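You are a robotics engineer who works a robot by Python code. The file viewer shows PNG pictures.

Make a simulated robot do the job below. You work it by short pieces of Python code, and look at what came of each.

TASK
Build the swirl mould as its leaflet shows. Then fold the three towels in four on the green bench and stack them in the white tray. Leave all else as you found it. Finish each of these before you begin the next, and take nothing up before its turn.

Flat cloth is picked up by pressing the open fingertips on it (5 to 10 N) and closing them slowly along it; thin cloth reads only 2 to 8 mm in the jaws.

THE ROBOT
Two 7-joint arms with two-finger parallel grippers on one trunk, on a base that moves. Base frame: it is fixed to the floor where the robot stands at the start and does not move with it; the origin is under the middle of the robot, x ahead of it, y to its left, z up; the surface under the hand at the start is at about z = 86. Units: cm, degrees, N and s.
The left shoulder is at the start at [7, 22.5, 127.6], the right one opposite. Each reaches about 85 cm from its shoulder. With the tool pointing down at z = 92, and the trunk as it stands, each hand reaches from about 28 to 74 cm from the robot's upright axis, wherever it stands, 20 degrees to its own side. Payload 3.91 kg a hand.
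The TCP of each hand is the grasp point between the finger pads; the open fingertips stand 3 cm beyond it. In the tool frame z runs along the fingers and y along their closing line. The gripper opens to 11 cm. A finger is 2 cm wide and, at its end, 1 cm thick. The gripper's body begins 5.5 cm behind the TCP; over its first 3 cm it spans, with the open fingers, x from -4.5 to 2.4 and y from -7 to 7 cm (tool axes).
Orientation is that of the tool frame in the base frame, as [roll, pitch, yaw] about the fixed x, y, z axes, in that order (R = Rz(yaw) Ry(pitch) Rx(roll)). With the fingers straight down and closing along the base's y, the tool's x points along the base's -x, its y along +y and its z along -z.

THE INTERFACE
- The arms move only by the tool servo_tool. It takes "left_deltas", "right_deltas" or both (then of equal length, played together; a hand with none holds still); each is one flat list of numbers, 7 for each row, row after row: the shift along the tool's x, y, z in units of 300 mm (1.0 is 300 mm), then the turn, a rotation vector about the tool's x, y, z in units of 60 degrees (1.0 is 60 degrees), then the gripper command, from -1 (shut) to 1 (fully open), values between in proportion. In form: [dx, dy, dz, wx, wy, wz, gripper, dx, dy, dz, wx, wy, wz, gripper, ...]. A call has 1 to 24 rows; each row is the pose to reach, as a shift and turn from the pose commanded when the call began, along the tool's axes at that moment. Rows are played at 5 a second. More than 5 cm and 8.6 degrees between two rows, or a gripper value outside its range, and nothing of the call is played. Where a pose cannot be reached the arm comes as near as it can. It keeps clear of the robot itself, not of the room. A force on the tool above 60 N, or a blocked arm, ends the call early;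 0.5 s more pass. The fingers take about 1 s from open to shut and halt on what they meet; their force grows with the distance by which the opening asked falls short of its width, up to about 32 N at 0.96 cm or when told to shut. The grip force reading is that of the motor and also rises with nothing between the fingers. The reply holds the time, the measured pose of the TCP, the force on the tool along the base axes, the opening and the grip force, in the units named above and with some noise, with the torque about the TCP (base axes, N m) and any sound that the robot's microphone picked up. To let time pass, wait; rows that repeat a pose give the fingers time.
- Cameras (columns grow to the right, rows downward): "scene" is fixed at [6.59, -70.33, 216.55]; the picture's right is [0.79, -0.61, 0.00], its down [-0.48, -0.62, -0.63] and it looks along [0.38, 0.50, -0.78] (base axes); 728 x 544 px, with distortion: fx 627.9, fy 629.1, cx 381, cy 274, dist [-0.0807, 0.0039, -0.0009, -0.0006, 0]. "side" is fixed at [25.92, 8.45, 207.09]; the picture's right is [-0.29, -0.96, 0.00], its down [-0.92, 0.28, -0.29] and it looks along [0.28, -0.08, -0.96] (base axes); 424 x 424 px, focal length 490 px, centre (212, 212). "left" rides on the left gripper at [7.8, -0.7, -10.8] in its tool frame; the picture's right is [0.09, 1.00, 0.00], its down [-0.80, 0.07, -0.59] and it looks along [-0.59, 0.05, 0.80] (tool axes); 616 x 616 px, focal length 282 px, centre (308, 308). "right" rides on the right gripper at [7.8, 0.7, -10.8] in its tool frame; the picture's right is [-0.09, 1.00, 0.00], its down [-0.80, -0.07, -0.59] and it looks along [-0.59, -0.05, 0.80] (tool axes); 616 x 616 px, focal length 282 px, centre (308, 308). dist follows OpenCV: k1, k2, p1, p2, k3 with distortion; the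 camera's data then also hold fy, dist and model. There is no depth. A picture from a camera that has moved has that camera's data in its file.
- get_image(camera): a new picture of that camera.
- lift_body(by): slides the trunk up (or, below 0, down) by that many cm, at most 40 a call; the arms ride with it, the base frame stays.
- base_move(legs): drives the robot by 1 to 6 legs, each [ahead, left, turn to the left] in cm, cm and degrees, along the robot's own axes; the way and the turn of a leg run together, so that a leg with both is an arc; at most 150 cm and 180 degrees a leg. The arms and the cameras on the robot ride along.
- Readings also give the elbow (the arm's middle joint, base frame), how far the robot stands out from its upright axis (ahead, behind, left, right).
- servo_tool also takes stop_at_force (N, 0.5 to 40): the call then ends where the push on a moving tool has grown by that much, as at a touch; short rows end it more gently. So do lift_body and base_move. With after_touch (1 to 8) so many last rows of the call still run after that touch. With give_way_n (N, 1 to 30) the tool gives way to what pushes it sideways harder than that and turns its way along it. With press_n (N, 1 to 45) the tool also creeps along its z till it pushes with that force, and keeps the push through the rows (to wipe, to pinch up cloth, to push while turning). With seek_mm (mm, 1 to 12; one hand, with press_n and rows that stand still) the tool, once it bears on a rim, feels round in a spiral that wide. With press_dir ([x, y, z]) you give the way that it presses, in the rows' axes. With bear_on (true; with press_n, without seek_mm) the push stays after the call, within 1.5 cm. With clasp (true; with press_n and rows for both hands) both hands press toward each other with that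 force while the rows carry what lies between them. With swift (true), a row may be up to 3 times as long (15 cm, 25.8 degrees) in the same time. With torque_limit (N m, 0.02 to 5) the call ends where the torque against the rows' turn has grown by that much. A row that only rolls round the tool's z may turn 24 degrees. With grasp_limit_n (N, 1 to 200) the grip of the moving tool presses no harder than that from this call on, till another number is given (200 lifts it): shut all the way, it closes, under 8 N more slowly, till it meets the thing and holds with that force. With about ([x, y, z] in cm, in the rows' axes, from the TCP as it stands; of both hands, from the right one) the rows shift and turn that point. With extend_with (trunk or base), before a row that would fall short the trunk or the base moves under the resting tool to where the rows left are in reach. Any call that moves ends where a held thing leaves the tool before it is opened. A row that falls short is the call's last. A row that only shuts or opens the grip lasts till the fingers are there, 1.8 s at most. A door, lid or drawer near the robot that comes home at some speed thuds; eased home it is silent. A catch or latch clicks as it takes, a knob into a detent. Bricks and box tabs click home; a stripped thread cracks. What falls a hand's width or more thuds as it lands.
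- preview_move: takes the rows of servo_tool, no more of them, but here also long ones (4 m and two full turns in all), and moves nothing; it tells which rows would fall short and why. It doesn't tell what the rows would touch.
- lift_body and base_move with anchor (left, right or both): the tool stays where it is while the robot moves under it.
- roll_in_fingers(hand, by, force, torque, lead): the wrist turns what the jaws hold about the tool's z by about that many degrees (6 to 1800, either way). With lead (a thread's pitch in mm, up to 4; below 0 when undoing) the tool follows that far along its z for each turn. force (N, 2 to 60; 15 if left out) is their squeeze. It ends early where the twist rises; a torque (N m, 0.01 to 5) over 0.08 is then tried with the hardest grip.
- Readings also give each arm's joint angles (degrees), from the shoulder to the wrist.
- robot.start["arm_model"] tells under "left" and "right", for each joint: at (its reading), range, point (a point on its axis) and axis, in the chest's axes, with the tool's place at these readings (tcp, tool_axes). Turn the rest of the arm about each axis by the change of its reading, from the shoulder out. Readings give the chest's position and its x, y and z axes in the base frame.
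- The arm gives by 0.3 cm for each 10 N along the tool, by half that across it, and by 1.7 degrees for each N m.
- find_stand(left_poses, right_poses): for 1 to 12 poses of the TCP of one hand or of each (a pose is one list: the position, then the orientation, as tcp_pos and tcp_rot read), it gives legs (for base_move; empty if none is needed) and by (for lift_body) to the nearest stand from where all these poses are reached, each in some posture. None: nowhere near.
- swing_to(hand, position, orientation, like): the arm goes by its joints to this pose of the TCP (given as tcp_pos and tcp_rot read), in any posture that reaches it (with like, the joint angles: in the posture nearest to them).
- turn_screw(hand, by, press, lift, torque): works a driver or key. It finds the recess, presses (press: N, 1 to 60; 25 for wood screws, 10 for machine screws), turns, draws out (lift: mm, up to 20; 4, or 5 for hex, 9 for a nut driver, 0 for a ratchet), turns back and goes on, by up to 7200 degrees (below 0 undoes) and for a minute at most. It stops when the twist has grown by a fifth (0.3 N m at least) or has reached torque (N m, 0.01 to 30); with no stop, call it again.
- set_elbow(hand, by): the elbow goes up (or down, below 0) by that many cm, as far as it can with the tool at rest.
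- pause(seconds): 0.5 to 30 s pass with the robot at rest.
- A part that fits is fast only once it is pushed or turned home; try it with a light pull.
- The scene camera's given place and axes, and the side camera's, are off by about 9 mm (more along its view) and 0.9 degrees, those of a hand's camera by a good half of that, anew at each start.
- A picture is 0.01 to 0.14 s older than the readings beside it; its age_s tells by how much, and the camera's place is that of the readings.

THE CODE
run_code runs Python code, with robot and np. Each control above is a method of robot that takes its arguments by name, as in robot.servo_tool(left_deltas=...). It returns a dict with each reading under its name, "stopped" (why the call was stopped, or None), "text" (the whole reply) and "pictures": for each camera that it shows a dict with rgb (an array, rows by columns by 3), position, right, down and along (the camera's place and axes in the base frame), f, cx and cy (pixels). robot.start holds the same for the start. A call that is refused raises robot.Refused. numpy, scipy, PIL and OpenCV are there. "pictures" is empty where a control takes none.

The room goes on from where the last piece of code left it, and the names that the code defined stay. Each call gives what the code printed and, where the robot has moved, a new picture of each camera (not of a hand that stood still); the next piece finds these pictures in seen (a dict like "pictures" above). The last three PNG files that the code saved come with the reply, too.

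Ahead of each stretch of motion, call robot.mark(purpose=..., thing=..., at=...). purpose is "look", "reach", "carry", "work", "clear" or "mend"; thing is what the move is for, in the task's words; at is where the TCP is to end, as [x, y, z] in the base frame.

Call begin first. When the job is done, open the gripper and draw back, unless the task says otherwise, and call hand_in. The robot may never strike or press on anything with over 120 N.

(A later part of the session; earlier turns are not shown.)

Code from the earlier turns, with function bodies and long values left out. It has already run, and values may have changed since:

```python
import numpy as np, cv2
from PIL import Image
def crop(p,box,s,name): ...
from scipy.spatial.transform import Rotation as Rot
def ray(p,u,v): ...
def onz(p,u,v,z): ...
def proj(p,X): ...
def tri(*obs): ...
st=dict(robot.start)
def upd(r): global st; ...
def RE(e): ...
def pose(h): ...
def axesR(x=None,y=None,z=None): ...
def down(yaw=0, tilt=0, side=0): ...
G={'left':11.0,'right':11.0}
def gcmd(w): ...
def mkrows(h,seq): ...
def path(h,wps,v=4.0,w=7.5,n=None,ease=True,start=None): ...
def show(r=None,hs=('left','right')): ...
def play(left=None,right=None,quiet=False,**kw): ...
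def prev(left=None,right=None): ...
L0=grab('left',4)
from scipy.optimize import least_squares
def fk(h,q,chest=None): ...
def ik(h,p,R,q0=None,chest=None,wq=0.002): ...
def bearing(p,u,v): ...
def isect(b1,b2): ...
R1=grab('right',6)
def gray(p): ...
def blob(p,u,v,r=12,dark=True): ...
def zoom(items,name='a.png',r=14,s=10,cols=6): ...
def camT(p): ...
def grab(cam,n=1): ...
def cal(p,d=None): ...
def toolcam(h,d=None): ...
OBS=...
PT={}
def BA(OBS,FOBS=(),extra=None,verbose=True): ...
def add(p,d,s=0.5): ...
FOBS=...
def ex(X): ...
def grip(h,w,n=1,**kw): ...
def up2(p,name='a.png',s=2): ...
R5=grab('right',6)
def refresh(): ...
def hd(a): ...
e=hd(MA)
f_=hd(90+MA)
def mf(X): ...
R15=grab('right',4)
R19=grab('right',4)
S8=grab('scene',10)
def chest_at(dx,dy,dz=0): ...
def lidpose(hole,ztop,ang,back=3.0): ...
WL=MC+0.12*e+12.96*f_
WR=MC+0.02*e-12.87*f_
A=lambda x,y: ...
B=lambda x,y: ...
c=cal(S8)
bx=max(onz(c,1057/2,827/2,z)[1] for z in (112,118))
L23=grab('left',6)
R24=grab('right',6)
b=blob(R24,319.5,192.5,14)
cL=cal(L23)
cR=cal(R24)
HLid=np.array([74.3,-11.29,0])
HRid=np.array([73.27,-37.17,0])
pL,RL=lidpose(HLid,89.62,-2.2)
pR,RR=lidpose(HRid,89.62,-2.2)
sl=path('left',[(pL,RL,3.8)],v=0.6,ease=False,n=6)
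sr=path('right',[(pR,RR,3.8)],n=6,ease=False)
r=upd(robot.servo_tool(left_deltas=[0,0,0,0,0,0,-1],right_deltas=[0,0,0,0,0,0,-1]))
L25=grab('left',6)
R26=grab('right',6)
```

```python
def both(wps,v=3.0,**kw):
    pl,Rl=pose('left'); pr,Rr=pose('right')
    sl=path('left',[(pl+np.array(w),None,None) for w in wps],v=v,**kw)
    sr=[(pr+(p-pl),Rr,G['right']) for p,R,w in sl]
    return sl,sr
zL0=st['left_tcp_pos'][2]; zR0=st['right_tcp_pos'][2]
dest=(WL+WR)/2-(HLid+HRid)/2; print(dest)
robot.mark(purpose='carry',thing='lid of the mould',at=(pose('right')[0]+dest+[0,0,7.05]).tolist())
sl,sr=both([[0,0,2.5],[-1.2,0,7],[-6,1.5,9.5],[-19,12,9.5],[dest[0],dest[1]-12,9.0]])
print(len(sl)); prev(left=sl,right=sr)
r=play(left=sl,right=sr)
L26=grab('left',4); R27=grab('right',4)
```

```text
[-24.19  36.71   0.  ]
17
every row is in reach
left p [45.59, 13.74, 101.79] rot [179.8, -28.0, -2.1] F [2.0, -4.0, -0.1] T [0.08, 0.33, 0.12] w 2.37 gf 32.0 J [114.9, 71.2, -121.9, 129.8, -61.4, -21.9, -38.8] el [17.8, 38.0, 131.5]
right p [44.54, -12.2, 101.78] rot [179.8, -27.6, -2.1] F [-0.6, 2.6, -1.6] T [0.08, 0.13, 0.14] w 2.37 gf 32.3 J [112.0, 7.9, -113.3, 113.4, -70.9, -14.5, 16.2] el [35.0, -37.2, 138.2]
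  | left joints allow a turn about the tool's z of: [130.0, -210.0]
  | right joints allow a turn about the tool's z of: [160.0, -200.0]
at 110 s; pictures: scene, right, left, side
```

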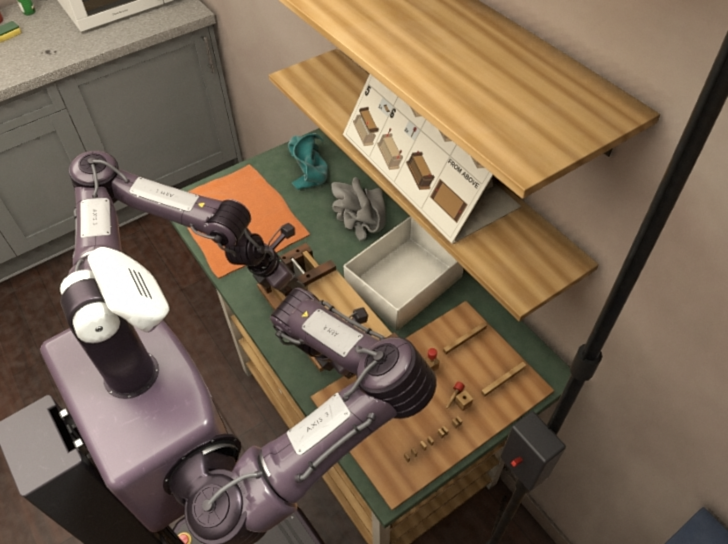

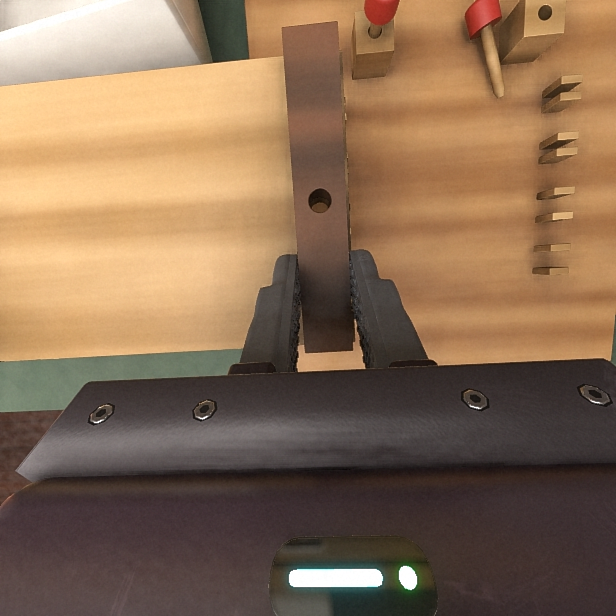

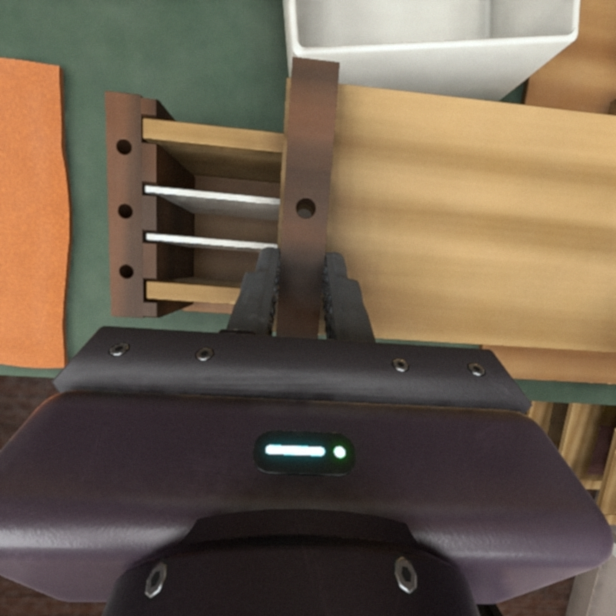

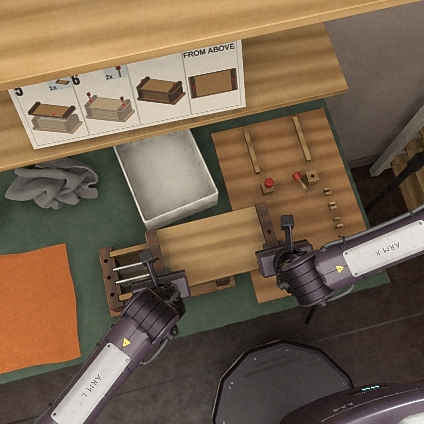

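```python
c=cal(L26)
for uv,rr in (((124,147),12),((125.5,211),11),((126.5,271.5),11)):
    b=blob(L26,*uv,rr); print('wall hole',mf(onz(c,b[0],b[1],95.4)))
r=upd(robot.base_move(legs=[[0,11.8,0]])); show(r); print(st['robot x, y, heading'])
L27=grab('left',6); R28=grab('right',6)
def lidholes(Lp,Rp):
    b=blob(Lp,306,208.5,14); a=mf(onz(cal(Lp),b[0],b[1],91.13+Lp['tcp'][0][2]-zL0))
    b=blob(Rp,320,200.5,16); c=mf(onz(cal(Rp),b[0],b[1],91.15+Rp['tcp'][0][2]-zR0)); return a,c
print(lidholes(L27,R28),'want',mf(WL),mf(WR))
crop(L27,(200,0,420,350),3,'a.png'); crop(R28,(210,0,430,380),3,'b.png')
```

```text
wall hole [ 4.08 12.87 95.4 ]
wall hole [ 0.09 12.86 95.4 ]
wall hole [-3.89 12.87 95.4 ]
left p [45.56, 25.89, 101.77] rot [179.8, -28.0, -1.9] F [1.8, -3.2, -0.6] T [0.09, 0.36, 0.21] w 2.37 gf 31.6 J [114.9, 71.1, -121.9, 129.8, -61.5, -21.9, -38.7] el [17.8, 50.0, 131.5]
right p [44.55, -0.07, 101.78] rot [179.8, -27.6, -2.0] F [-1.9, 3.7, -1.3] T [-0.02, -0.08, 0.02] w 2.37 gf 31.8 J [112.0, 8.0, -113.3, 113.6, -70.9, -14.6, 16.1] el [35.1, -25.2, 138.2]
[-0.34, -0.44, -0.1]
(array([ -0.04,  13.23, 100.02]), array([  0.01, -12.71, 100.04])) want [ 0.12 12.96  0.  ] [  0.02 -12.87   0.  ]
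at 112 s; pictures: scene, right, left, side, a.png, b.png
```

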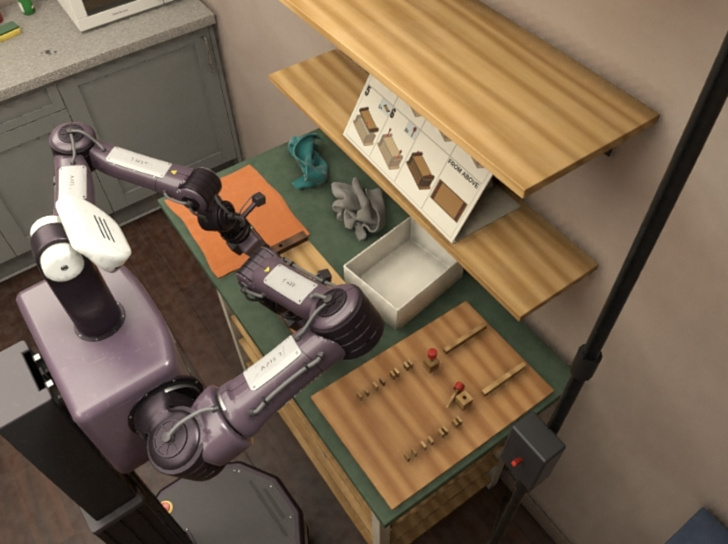

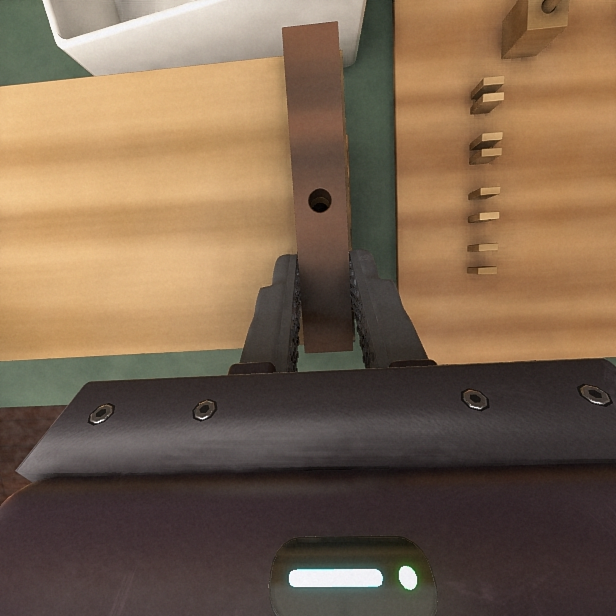

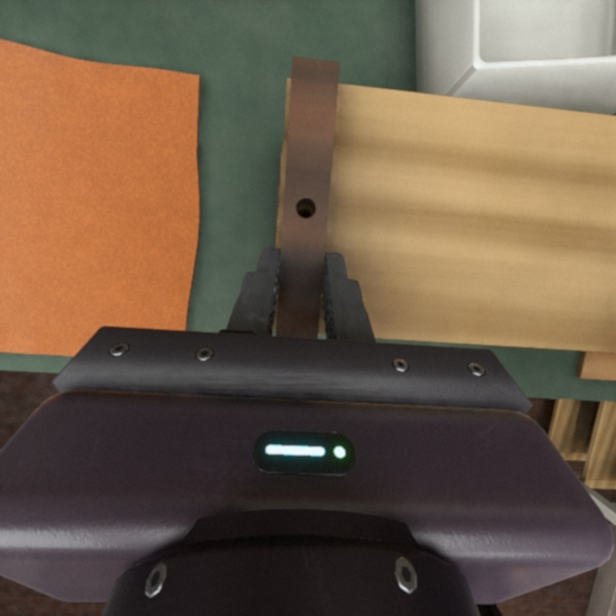

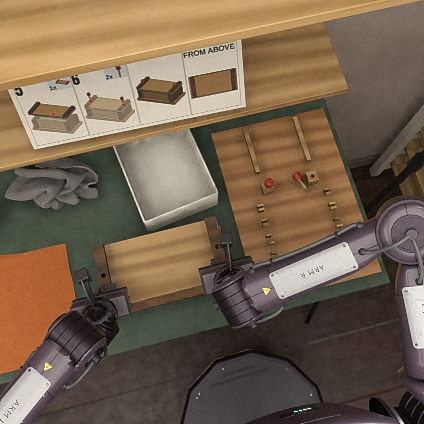

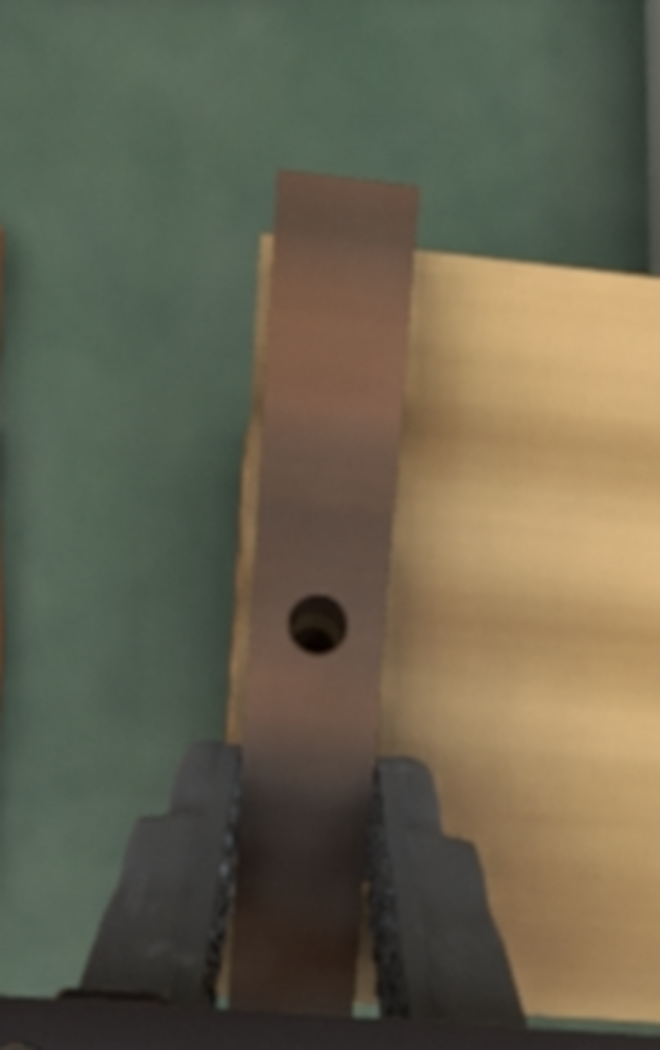

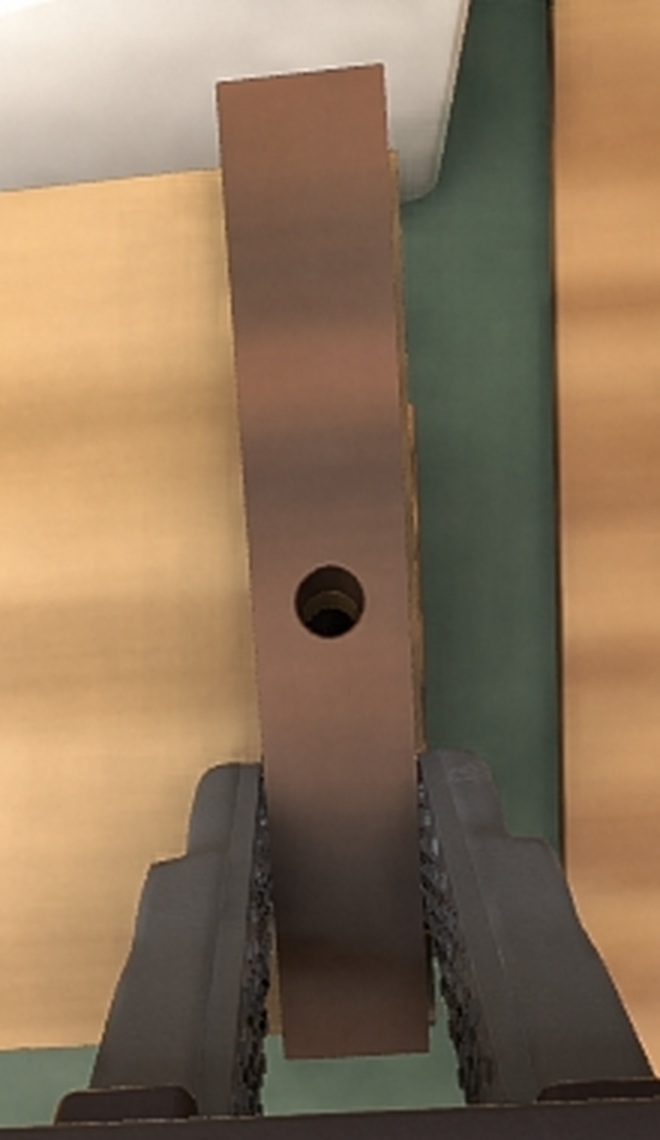

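```python
pl,Rl=pose('left'); pr,Rr=pose('right'); Rz=Rot.from_euler('z',-0.25,degrees=True)
tl=pl+0.14*e-0.25*f_; tr=pr+0.01*e-0.22*f_
sl=[(np.array([tl[0],tl[1],z]),Rz*Rl,0) for z in (101.3,100.9,100.5,100.2,99.9,99.6)]
sr=[(np.array([tr[0],tr[1],z]),Rz*Rr,0) for z in (101.3,100.9,100.5,100.2,99.9,99.6)]
r=play(left=sl,right=sr,stop_at_force=7)
L28=grab('left',6); R29=grab('right',6)
print(lidholes(L28,R29))
w=Image.new('RGB',(1200,600))
w.paste(Image.fromarray(L28['rgb']).crop((286,188,326,228)).resize((600,600),Image.BICUBIC).point(lambda v:min(255,v*2.5)),(0,0))
w.paste(Image.fromarray(R29['rgb']).crop((300,180,340,220)).resize((600,600),Image.BICUBIC).point(lambda v:min(255,v*2.5)),(600,0)); w.save('a.png')
```

```text
STOPPED: stopped in row 6 (left hand): the force on the tool changed by as much as was asked; the commanded pose now lies on the row's line, as far along as the tool got
left p [45.73, 25.59, 100.02] rot [-180.0, -28.6, -2.2] F [0.5, 0.4, 0.9] T [-0.14, 0.13, 0.08] w 2.37 gf 32.0 J [111.7, 70.4, -122.8, 128.9, -57.9, -25.0, -40.3] el [18.3, 49.8, 131.0]
right p [44.59, -0.34, 100.02] rot [179.8, -28.4, -2.2] F [-1.7, -1.6, 0.0] T [0.36, 0.0, 0.41] w 2.37 gf 32.2 J [109.9, 7.2, -115.2, 113.0, -69.9, -17.7, 16.6] el [35.51, -24.8, 137.1]
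  | left joints allow a turn about the tool's z of: [130.0, -210.0]
  | right joints allow a turn about the tool's z of: [160.0, -200.0]
  | stopped in row 6 (left hand): the force on the tool changed by as much as was asked; the commanded pose now lies on the row's line, as far along as the tool got
(array([ 0.16, 12.94, 98.27]), array([  0.1 , -13.02,  98.28]))
at 114 s; pictures: scene, right, left, side, a.png
```

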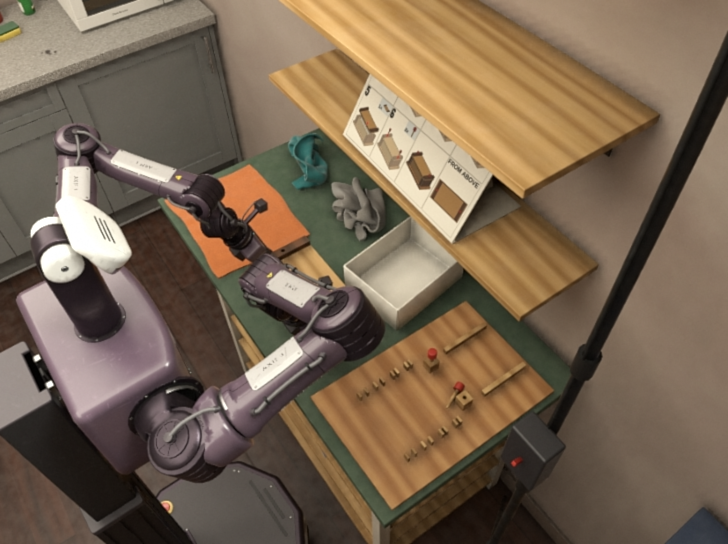

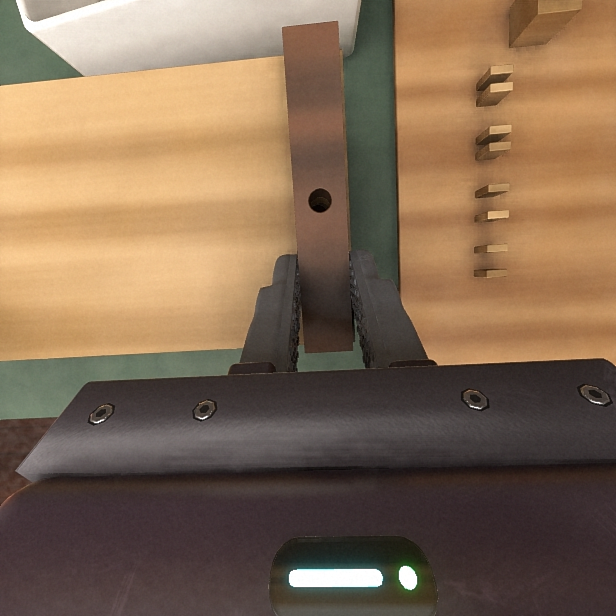

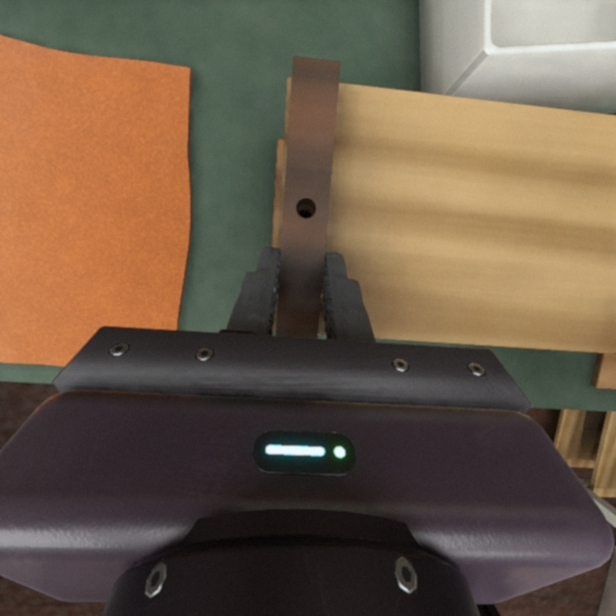

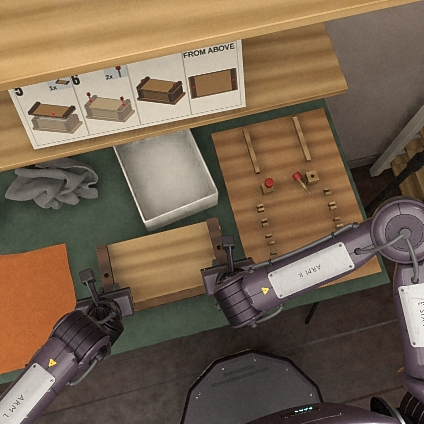

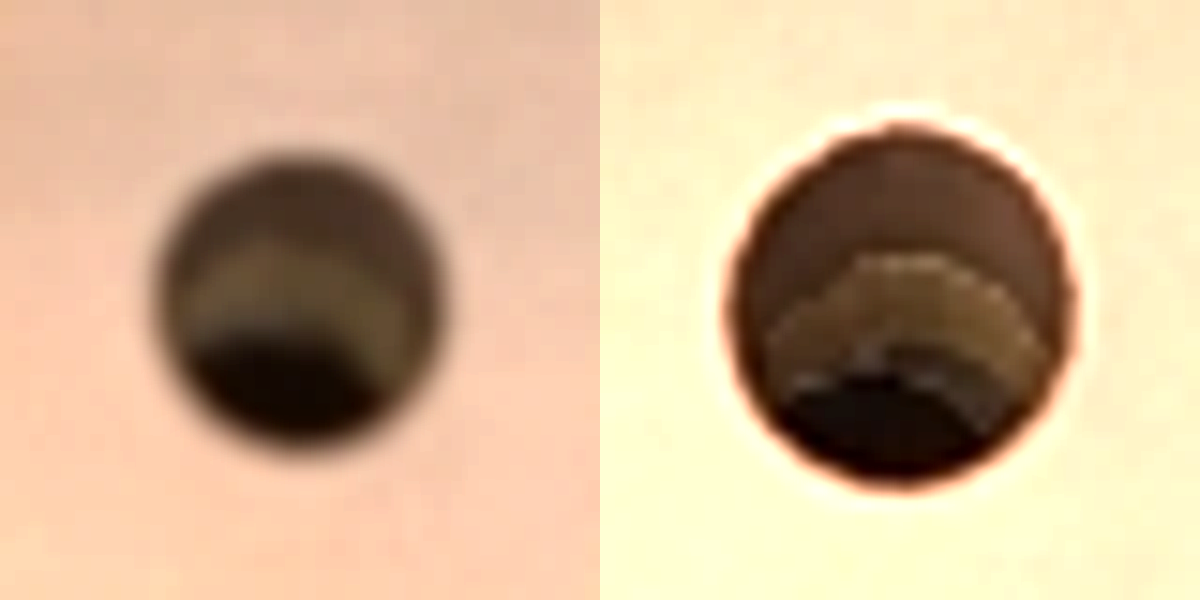

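```python
D9=grab('side',10); S9=grab('scene',10)
w=Image.new('RGB',(1600,1400))
w.paste(Image.fromarray(R27['rgb']).crop((340,0,590,110)).resize((1600,704),Image.LANCZOS),(0,0))
w.paste(Image.fromarray(R19['rgb']).crop((180,180,320,320)).resize((700,700),Image.LANCZOS),(0,704))
w.paste(Image.fromarray(R24['rgb']).crop((0,320,225,450)).resize((900,520),Image.LANCZOS),(700,704)); w.save('a.png')
crop(R5,(110,220,220,385),8,'b.png'); crop(R15,(90,180,220,320),8,'c.png')
```

```text
at 114 s; pictures: a.png, b.png, c.png
```

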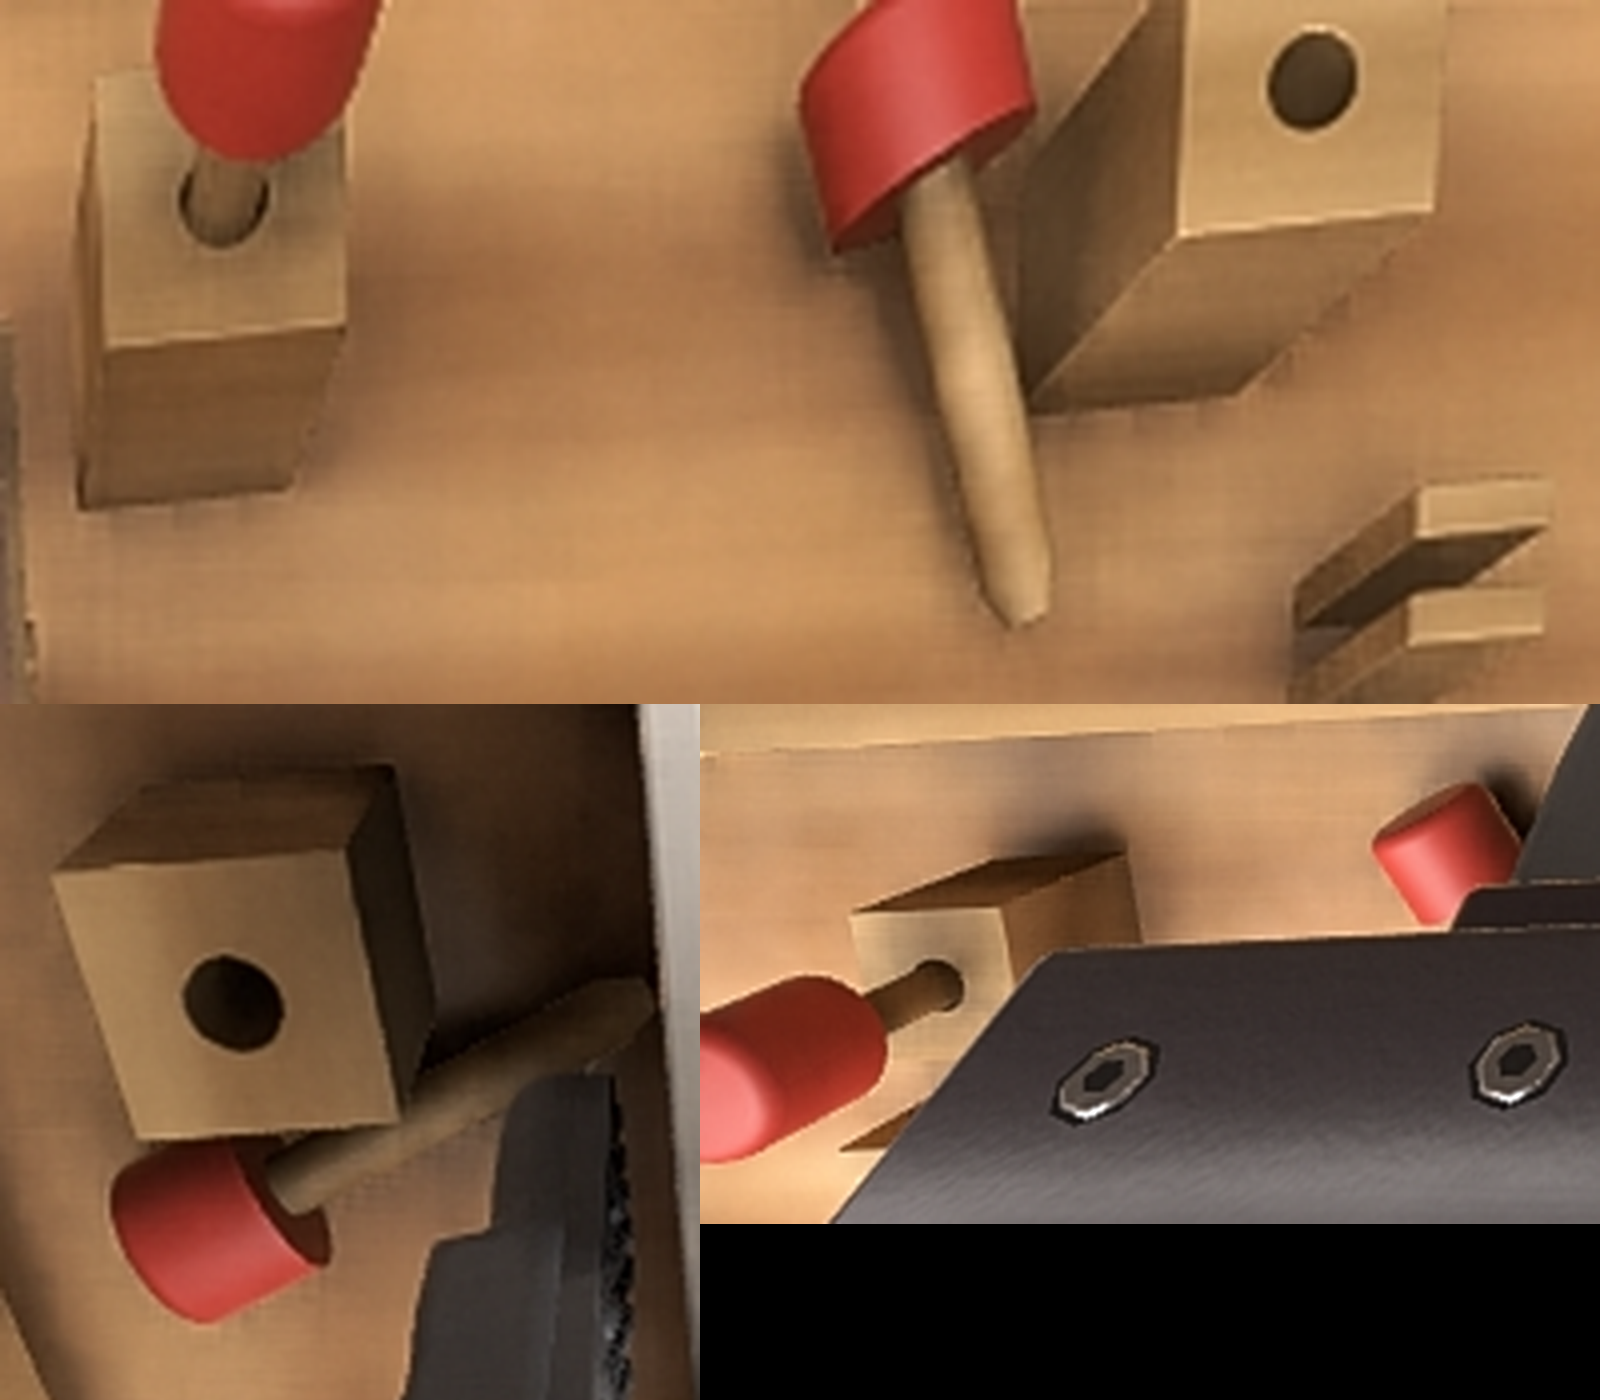

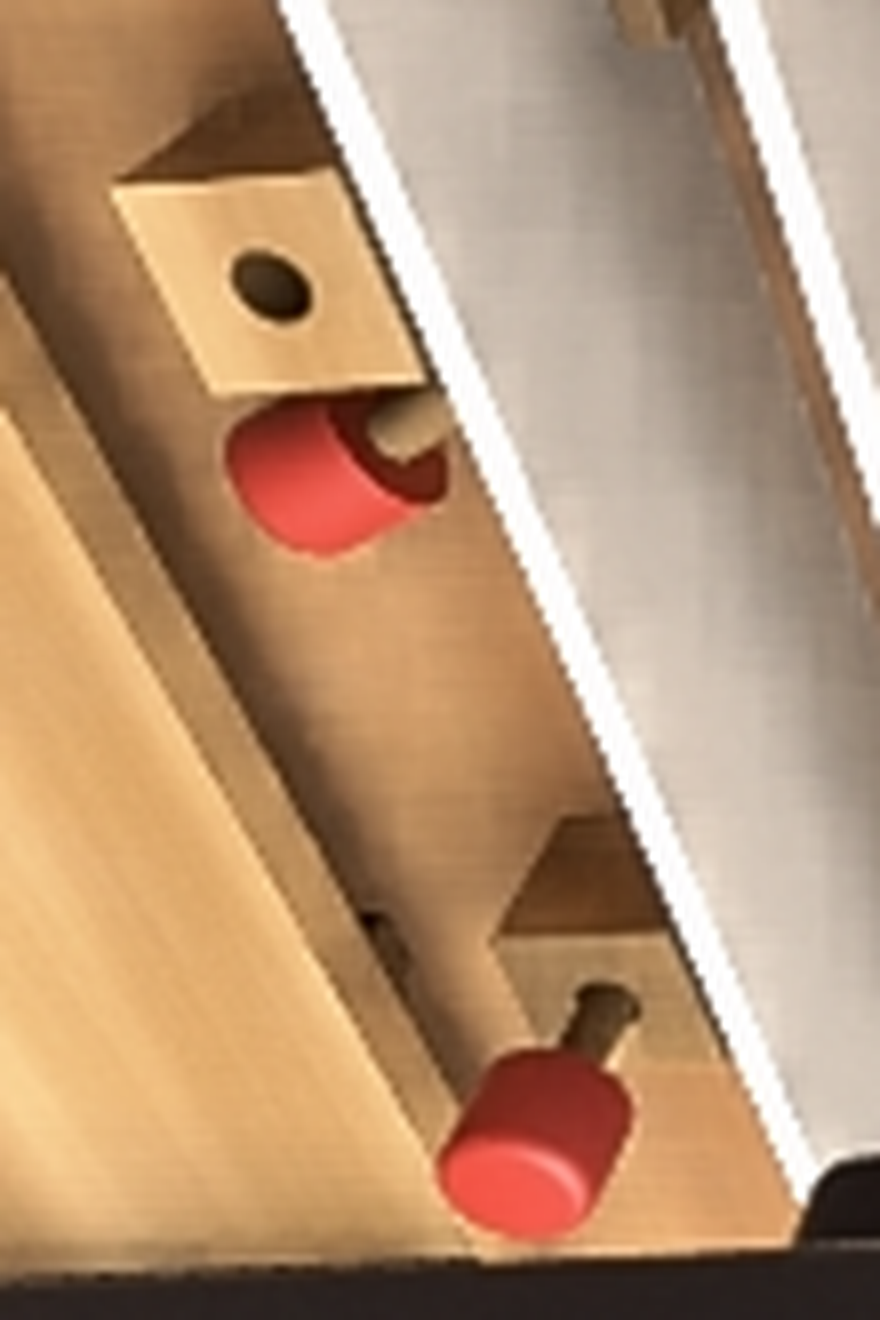

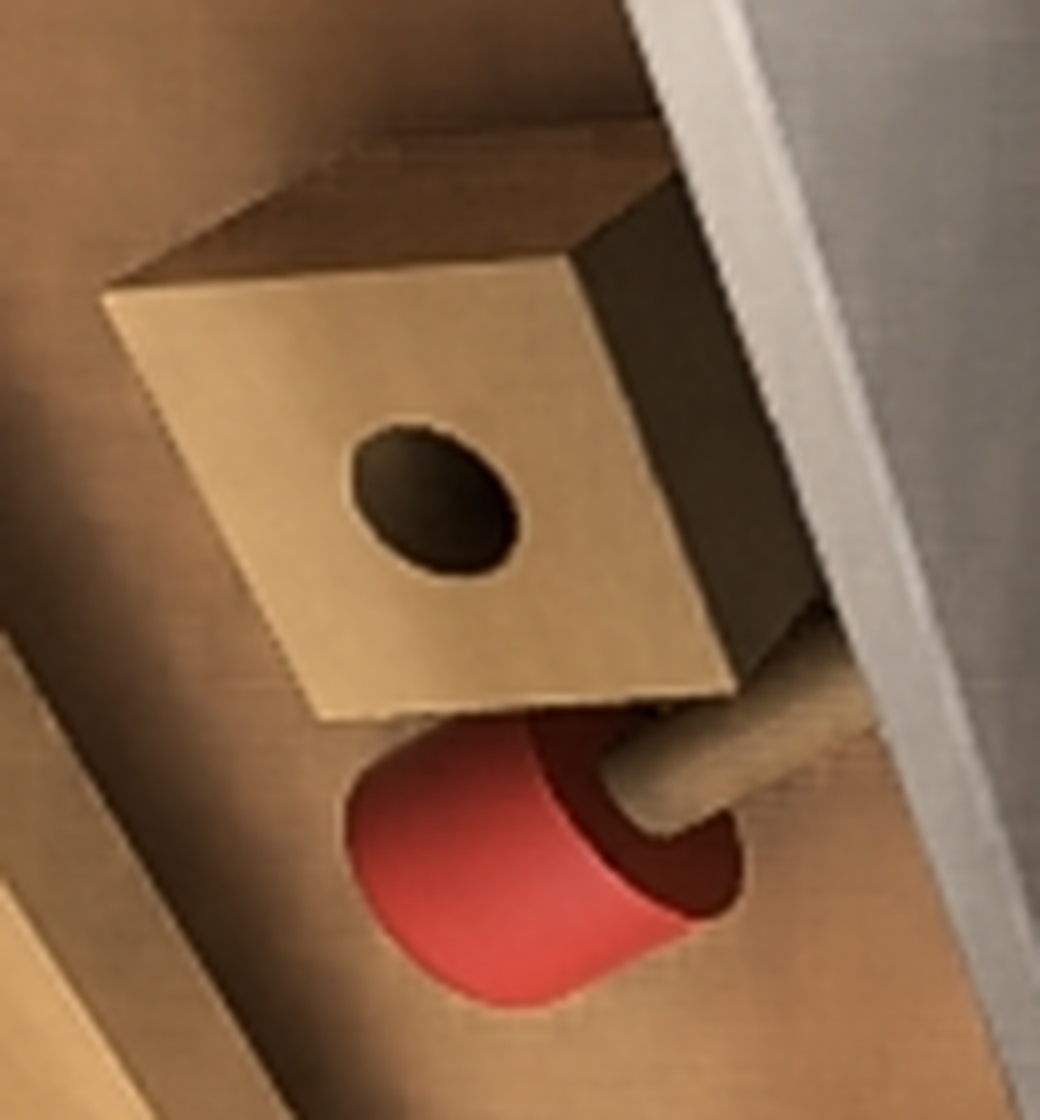

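```python
def redcontour(p,X,rad=40):
    uv=proj(cal(p),X); g=p['rgb'].astype(np.float32); s=4
    x0=max(0,int(uv[0]-rad));y0=max(0,int(uv[1]-rad)); sub=g[y0:int(uv[1]+rad),x0:int(uv[0]+rad)]
    big=cv2.resize(sub,None,fx=s,fy=s,interpolation=cv2.INTER_LINEAR)
    m=((big[...,1]<0.55*big[...,0])&(big[...,2]>0.72*big[...,1])&(big[...,0]>45)).astype(np.uint8)
    m=cv2.morphologyEx(m,cv2.MORPH_OPEN,np.ones((5,5)))
    cs,_=cv2.findContours(m,cv2.RETR_EXTERNAL,cv2.CHAIN_APPROX_NONE)
    c=min([c for c in cs if cv2.contourArea(c)>200],key=lambda c:np.linalg.norm((c[:,0].mean(0)+.5)/s+[x0,y0]-uv))
    return (c[::3,0]+.5)/s+[x0,y0]
def cylpts(c,a,r,L,n=40):
    a=a/np.linalg.norm(a); u=np.cross(a,[0.3,0.9,0.1]); u/=np.linalg.norm(u); v=np.cross(a,u); t=np.linspace(0,2*np.pi,n,endpoint=False)
    ring=np.outer(np.cos(t),u)*r+np.outer(np.sin(t),v)*r
    return np.r_[c+ring+a*L/2,c+ring-a*L/2]
from scipy.spatial import ConvexHull
def hulld(uv,pts):
    h=ConvexHull(uv); return (pts@h.equations[:,:2].T+h.equations[:,2]).max(1)
def fitcyl(views,c0,a0,r0=1.1,L0=2.0,fixa=False,fixdim=False,extra=None):
    cs=[(cal(p),redcontour(p,c0,rad)) for p,rad in views]
    def f(x):
        a=a0 if fixa else x[3:6]
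        res=[hulld(proj(c,cylpts(x[:3],a,x[6],x[7])),pts) for c,pts in cs]
        res.append([(np.linalg.norm(x[3:6])-1)*10])
        if fixa: res.append((x[3:6]-a0)*10)
        if fixdim: res.append([(x[6]-r0)*300,(x[7]-L0)*300])
        if extra: res.append(extra(x))
        return np.concatenate(res)
    s=least_squares(f,np.r_[c0,a0,r0,L0],loss='cauchy',f_scale=0.7)
    print('fit',s.x,'med res',np.median(np.abs(s.fun))); return s.x,cs
def drawfit(views,x,cs,name='a.png',S=8):
    from PIL import ImageDraw
    tiles=[]
    for (p,rad),(c,pts) in zip(views,cs):
        uv0=proj(c,x[:3]); x0=int(uv0[0]-35);y0=int(uv0[1]-35)
        im=Image.fromarray(p['rgb']).crop((x0,y0,x0+70,y0+70)).resize((70*5,70*5),Image.BICUBIC); d=ImageDraw.Draw(im)
        for u,v in proj(c,cylpts(x[:3],x[3:6],x[6],x[7])): d.point([((u-x0)*5,(v-y0)*5)],fill=(0,255,255)); d.ellipse([(u-x0)*5-1,(v-y0)*5-1,(u-x0)*5+1,(v-y0)*5+1],fill=(0,255,255))
        tiles.append(im)
    out=Image.new('RGB',(350*4,350*int(np.ceil(len(tiles)/4))))
    for i,t in enumerate(tiles): out.paste(t,(350*(i%4),350*(i//4)))
    out.save(name)
V1=[(R5,30),(R27,35),(R24,50),(L0,25),(R1,30),(D9,12),(S9,12)]
x1,cs=fitcyl(V1,np.array([62.5,-17.8,92.3]),np.array([0,0,1.]),fixa=True); drawfit(V1,x1,cs)
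V2=[(R5,25),(R27,35),(R19,35),(R15,35),(R24,30),(D9,12),(S9,12)]
x2,cs=fitcyl(V2,np.array([63.5,-26.5,87.9]),np.array([0.94,0.32,0.1]),x1[6],x1[7],fixdim=True); drawfit(V2,x2,cs,'b.png')
print('tip',tri((cal(R27),340+1020/6.4,618/6.4),(cal(R19),180+645/5,180+(995-704)/5),(cal(D9),200+995/9,90+942/9)))
for uv in ((90+103/8,180+295/8),(90+568/8,180+253/8),(90+738/8,180+693/8),(90+318/8,180+721/8)): print('block',onz(cal(R15),*uv,PT['blk'][2]))
print('block2 hole',tri((cal(R27),340+224/6.4,202/6.4),(cal(R5),110+605/8,220+1008/8),(cal(R24),(937-700)/4,320+(985-704)/4)))
```

```text
fit [ 62.35 -17.79  92.72  -0.    -0.     1.     0.7    1.93] med res 1.0962911024777213
fit [ 63.63 -26.31  88.3    0.96   0.27   0.08   0.81   1.24] med res 0.8368051866548996
tip (array([ 58.25, -28.32,  87.05]), [0.09, 0.04, 0.11])
block [ 63.37 -31.16  89.69]
block [ 60.63 -31.09  89.69]
block [ 60.74 -28.31  89.69]
block [ 63.5  -28.42  89.69]
block2 hole (array([ 62.57, -17.79,  89.7 ]), [0.07, 0.07, 0.02])
at 114 s; pictures: a.png, b.png
```

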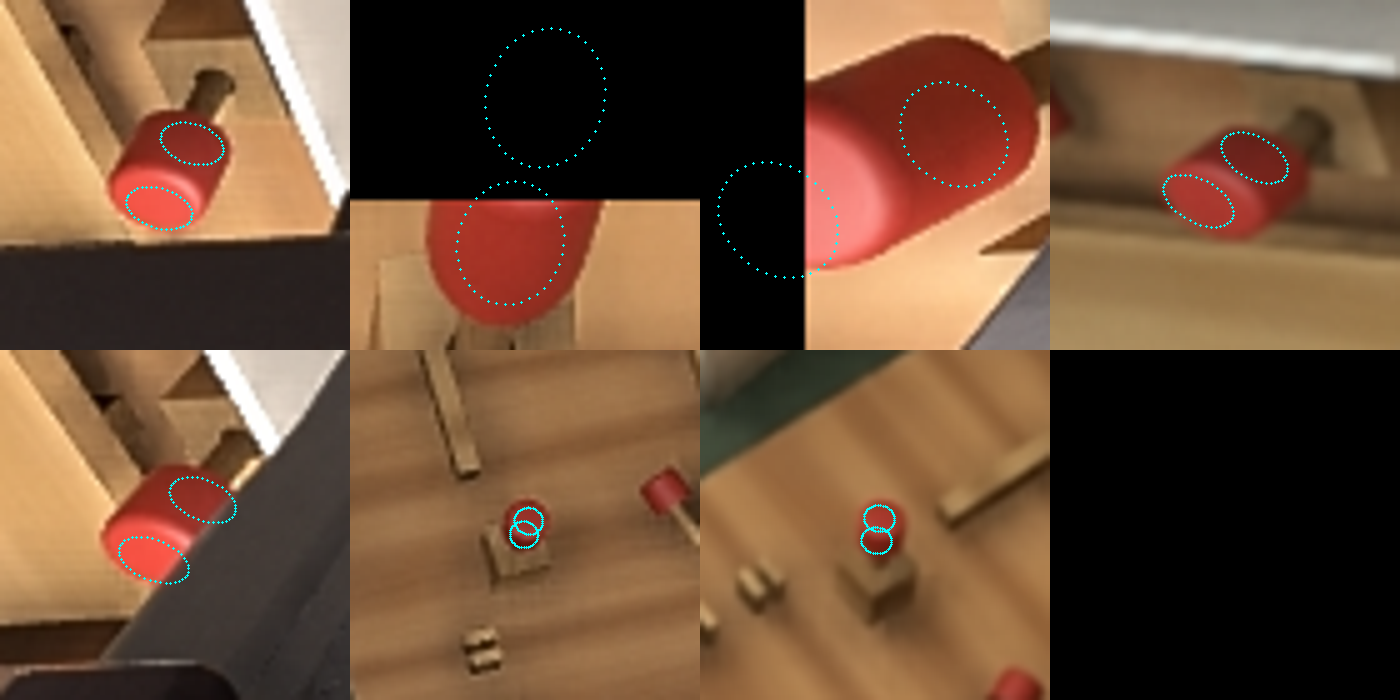

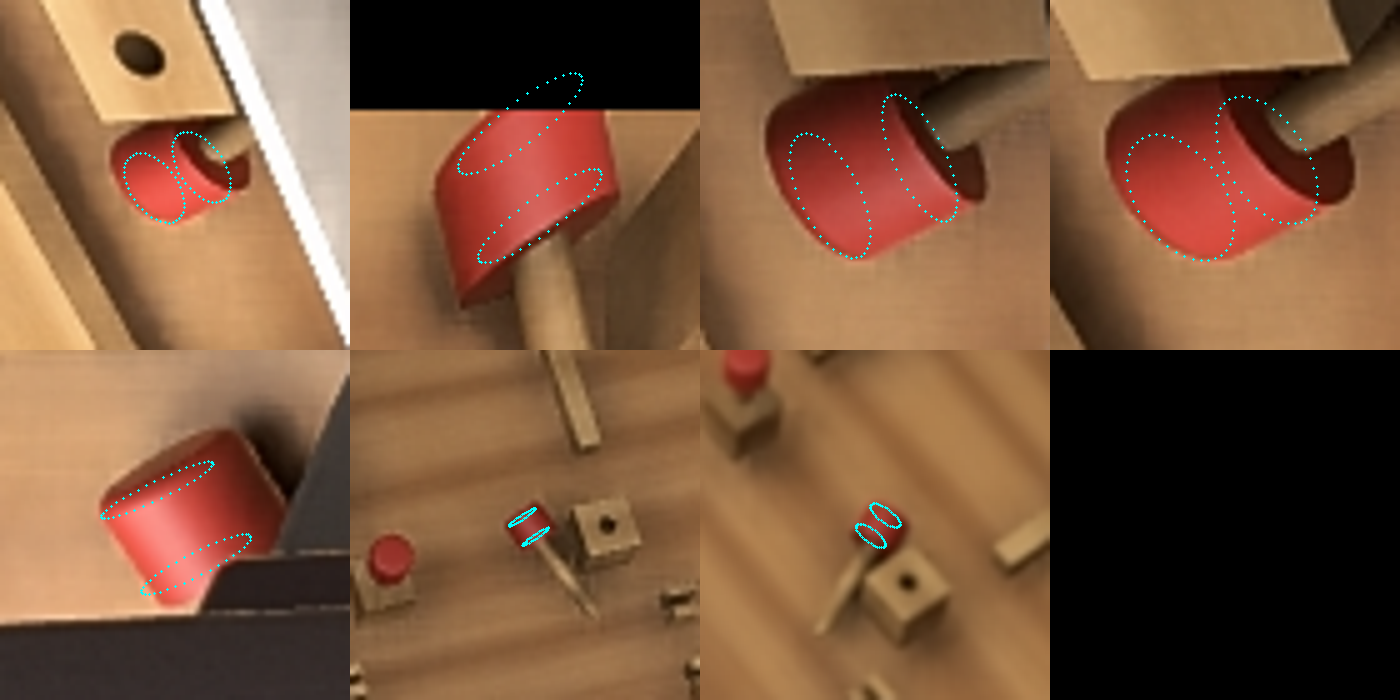

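```python
def redcontour(p,X,rad=40):
    uv=proj(cal(p),X); g=p['rgb'].astype(np.float32); s=4
    x0=max(0,int(uv[0]-rad));y0=max(0,int(uv[1]-rad)); sub=g[y0:int(uv[1]+rad),x0:int(uv[0]+rad)]
    big=cv2.resize(sub,None,fx=s,fy=s,interpolation=cv2.INTER_LINEAR); R_,G_,B_=big[...,0],big[...,1],big[...,2]
    m=(((G_-B_)<0.27*(R_-B_))&(R_-G_>0.28*R_)&(R_>30)).astype(np.uint8)
    m=cv2.morphologyEx(m,cv2.MORPH_OPEN,np.ones((5,5)))
    cs,_=cv2.findContours(m,cv2.RETR_EXTERNAL,cv2.CHAIN_APPROX_NONE)
    c=min([c for c in cs if cv2.contourArea(c)>200],key=lambda c:np.linalg.norm((c[:,0].mean(0)+.5)/s+[x0,y0]-uv))
    hull=cv2.convexHull(c); pts=np.array([q for q in c[::3,0] if cv2.pointPolygonTest(hull,(float(q[0]),float(q[1])),True)<3])
    pts=(pts+.5)/s+[x0,y0]; return pts[(pts[:,0]>1.5)&(pts[:,1]>1.5)]
x1,cs=fitcyl(V1,np.array([62.55,-17.8,92.3]),np.array([0,0,1.]),fixa=True); drawfit(V1,x1,cs)
x2,cs=fitcyl(V2,np.array([63.5,-26.5,87.9]),np.array([0.94,0.32,0.1]),x1[6],x1[7],fixdim=True); drawfit(V2,x2,cs,'b.png')
```

```text
fit [ 62.54 -17.79  92.51  -0.     0.     1.     1.04   1.74] med res 0.23294639645195048
fit [ 63.63 -26.41  88.01   0.94   0.32   0.12   1.02   1.58] med res 0.3971098808676743
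at 114 s; pictures: a.png, b.png
```

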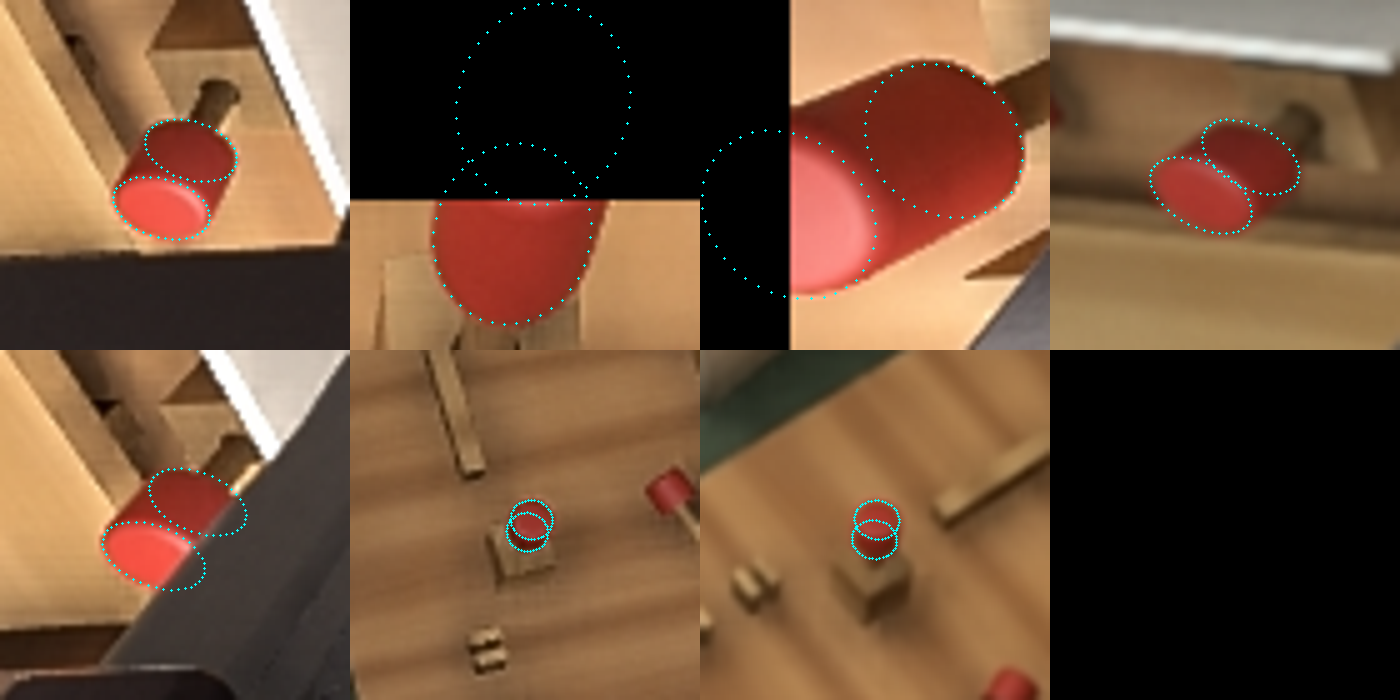

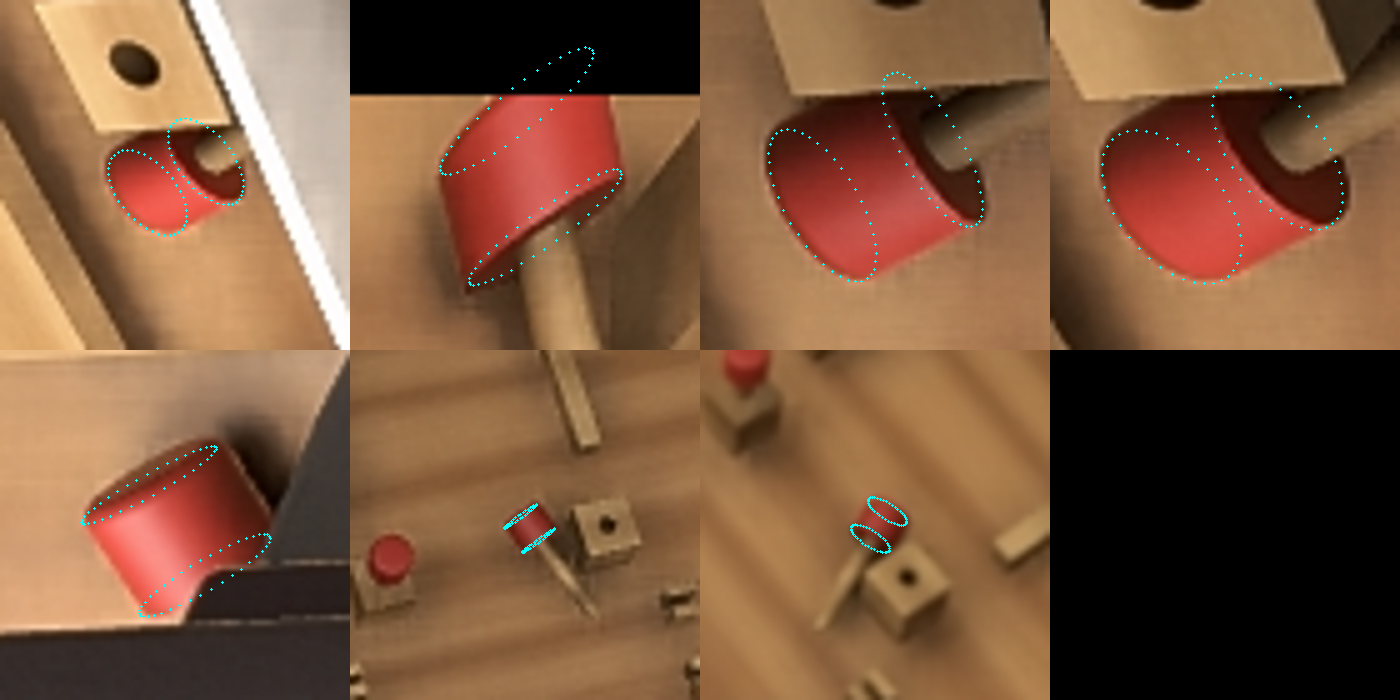

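```python
robot.mark(purpose='clear',thing='lid of the mould',at=[44,-0.3,104])
r=upd(robot.servo_tool(left_deltas=[0,0,0,0,0,0,gcmd(3.8)],right_deltas=[0,0,0,0,0,0,gcmd(3.8)])); G['left']=G['right']=3.8; show(r)
L29=grab('left',6); R30=grab('right',6); print(lidholes(L29,R30))
pl,Rl=pose('left'); pr,Rr=pose('right')
H1=np.array([62.54,-17.79,92.5]); Rp=down(190,-28); zt=Rp.as_matrix()[:,2]; P1=H1-2.6*zt; print(P1)
robot.mark(purpose='reach',thing='standing peg of the mould',at=P1.tolist())
sr=path('right',[(pr+[0,0,2.5],Rr),(pr+[3,-5,4.5],down(181,-28)),(P1+[-2.5,1,5.5],Rp,3.6),(P1+[-0.6,0,1.8],Rp,3.6)],v=3.0)
sl=path('left',[(pl+[0,0,2.5],Rl),(pl+[0.5,5,4.5],down(-182.3,-20,-4)),([47,41,104],down(-182.3,0,-15))],n=len(sr))
print(len(sr)); prev(left=sl,right=sr)
r=play(left=sl,right=sr)
R31=grab('right',6); L30=grab('left',6); D10=grab('side',6); up2(R31); up2(L30,'b.png')
```

```text
left p [45.75, 25.46, 99.99] rot [179.8, -27.9, -2.1] F [1.6, -0.1, 1.4] T [0.04, 0.29, 0.2] w 3.76 gf 0.1 J [111.7, 69.8, -122.6, 128.4, -58.4, -24.1, -39.7] el [18.6, 49.7, 131.1]
right p [44.54, -0.32, 99.96] rot [179.6, -27.7, -2.1] F [-1.7, -0.1, 1.6] T [0.04, 0.06, 0.07] w 3.76 gf 0.1 J [109.8, 7.2, -115.0, 112.6, -69.9, -16.9, 16.1] el [35.5, -24.9, 137.1]
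  | left_mean force: [1.56, -0.16, 1.21]
  | right_mean force: [-1.57, -0.57, 1.66]
  | left joints allow a turn about the tool's z of: [130.0, -210.0]
  | right joints allow a turn about the tool's z of: [160.0, -200.0]
(array([ 0.17, 12.91, 98.24]), array([  0.09, -13.03,  98.22]))
[ 61.34 -18.    94.8 ]
12
every row is in reach
left p [47.02, 40.97, 104.0] rot [164.9, -0.1, -2.4] F [1.6, 0.2, 2.7] T [0.22, 0.08, -0.01] w 3.76 gf 0.1 J [117.6, 70.6, -121.6, 87.7, -81.0, 23.6, -76.2] el [17.8, 49.9, 132.2]
right p [60.83, -17.92, 96.56] rot [-179.5, -27.9, 9.6] F [-0.9, -1.0, 1.2] T [0.18, -0.08, 0.09] w 3.76 gf 0.1 J [103.7, 37.7, -123.9, 94.0, -44.0, -10.8, -44.9] el [31.3, -39.91, 132.5]
  | left joints allow a turn about the tool's z of: [100.0, -250.0]
  | right joints allow a turn about the tool's z of: [240.0, -140.0]
at 118 s; pictures: scene, right, left, side, a.png, b.png
```

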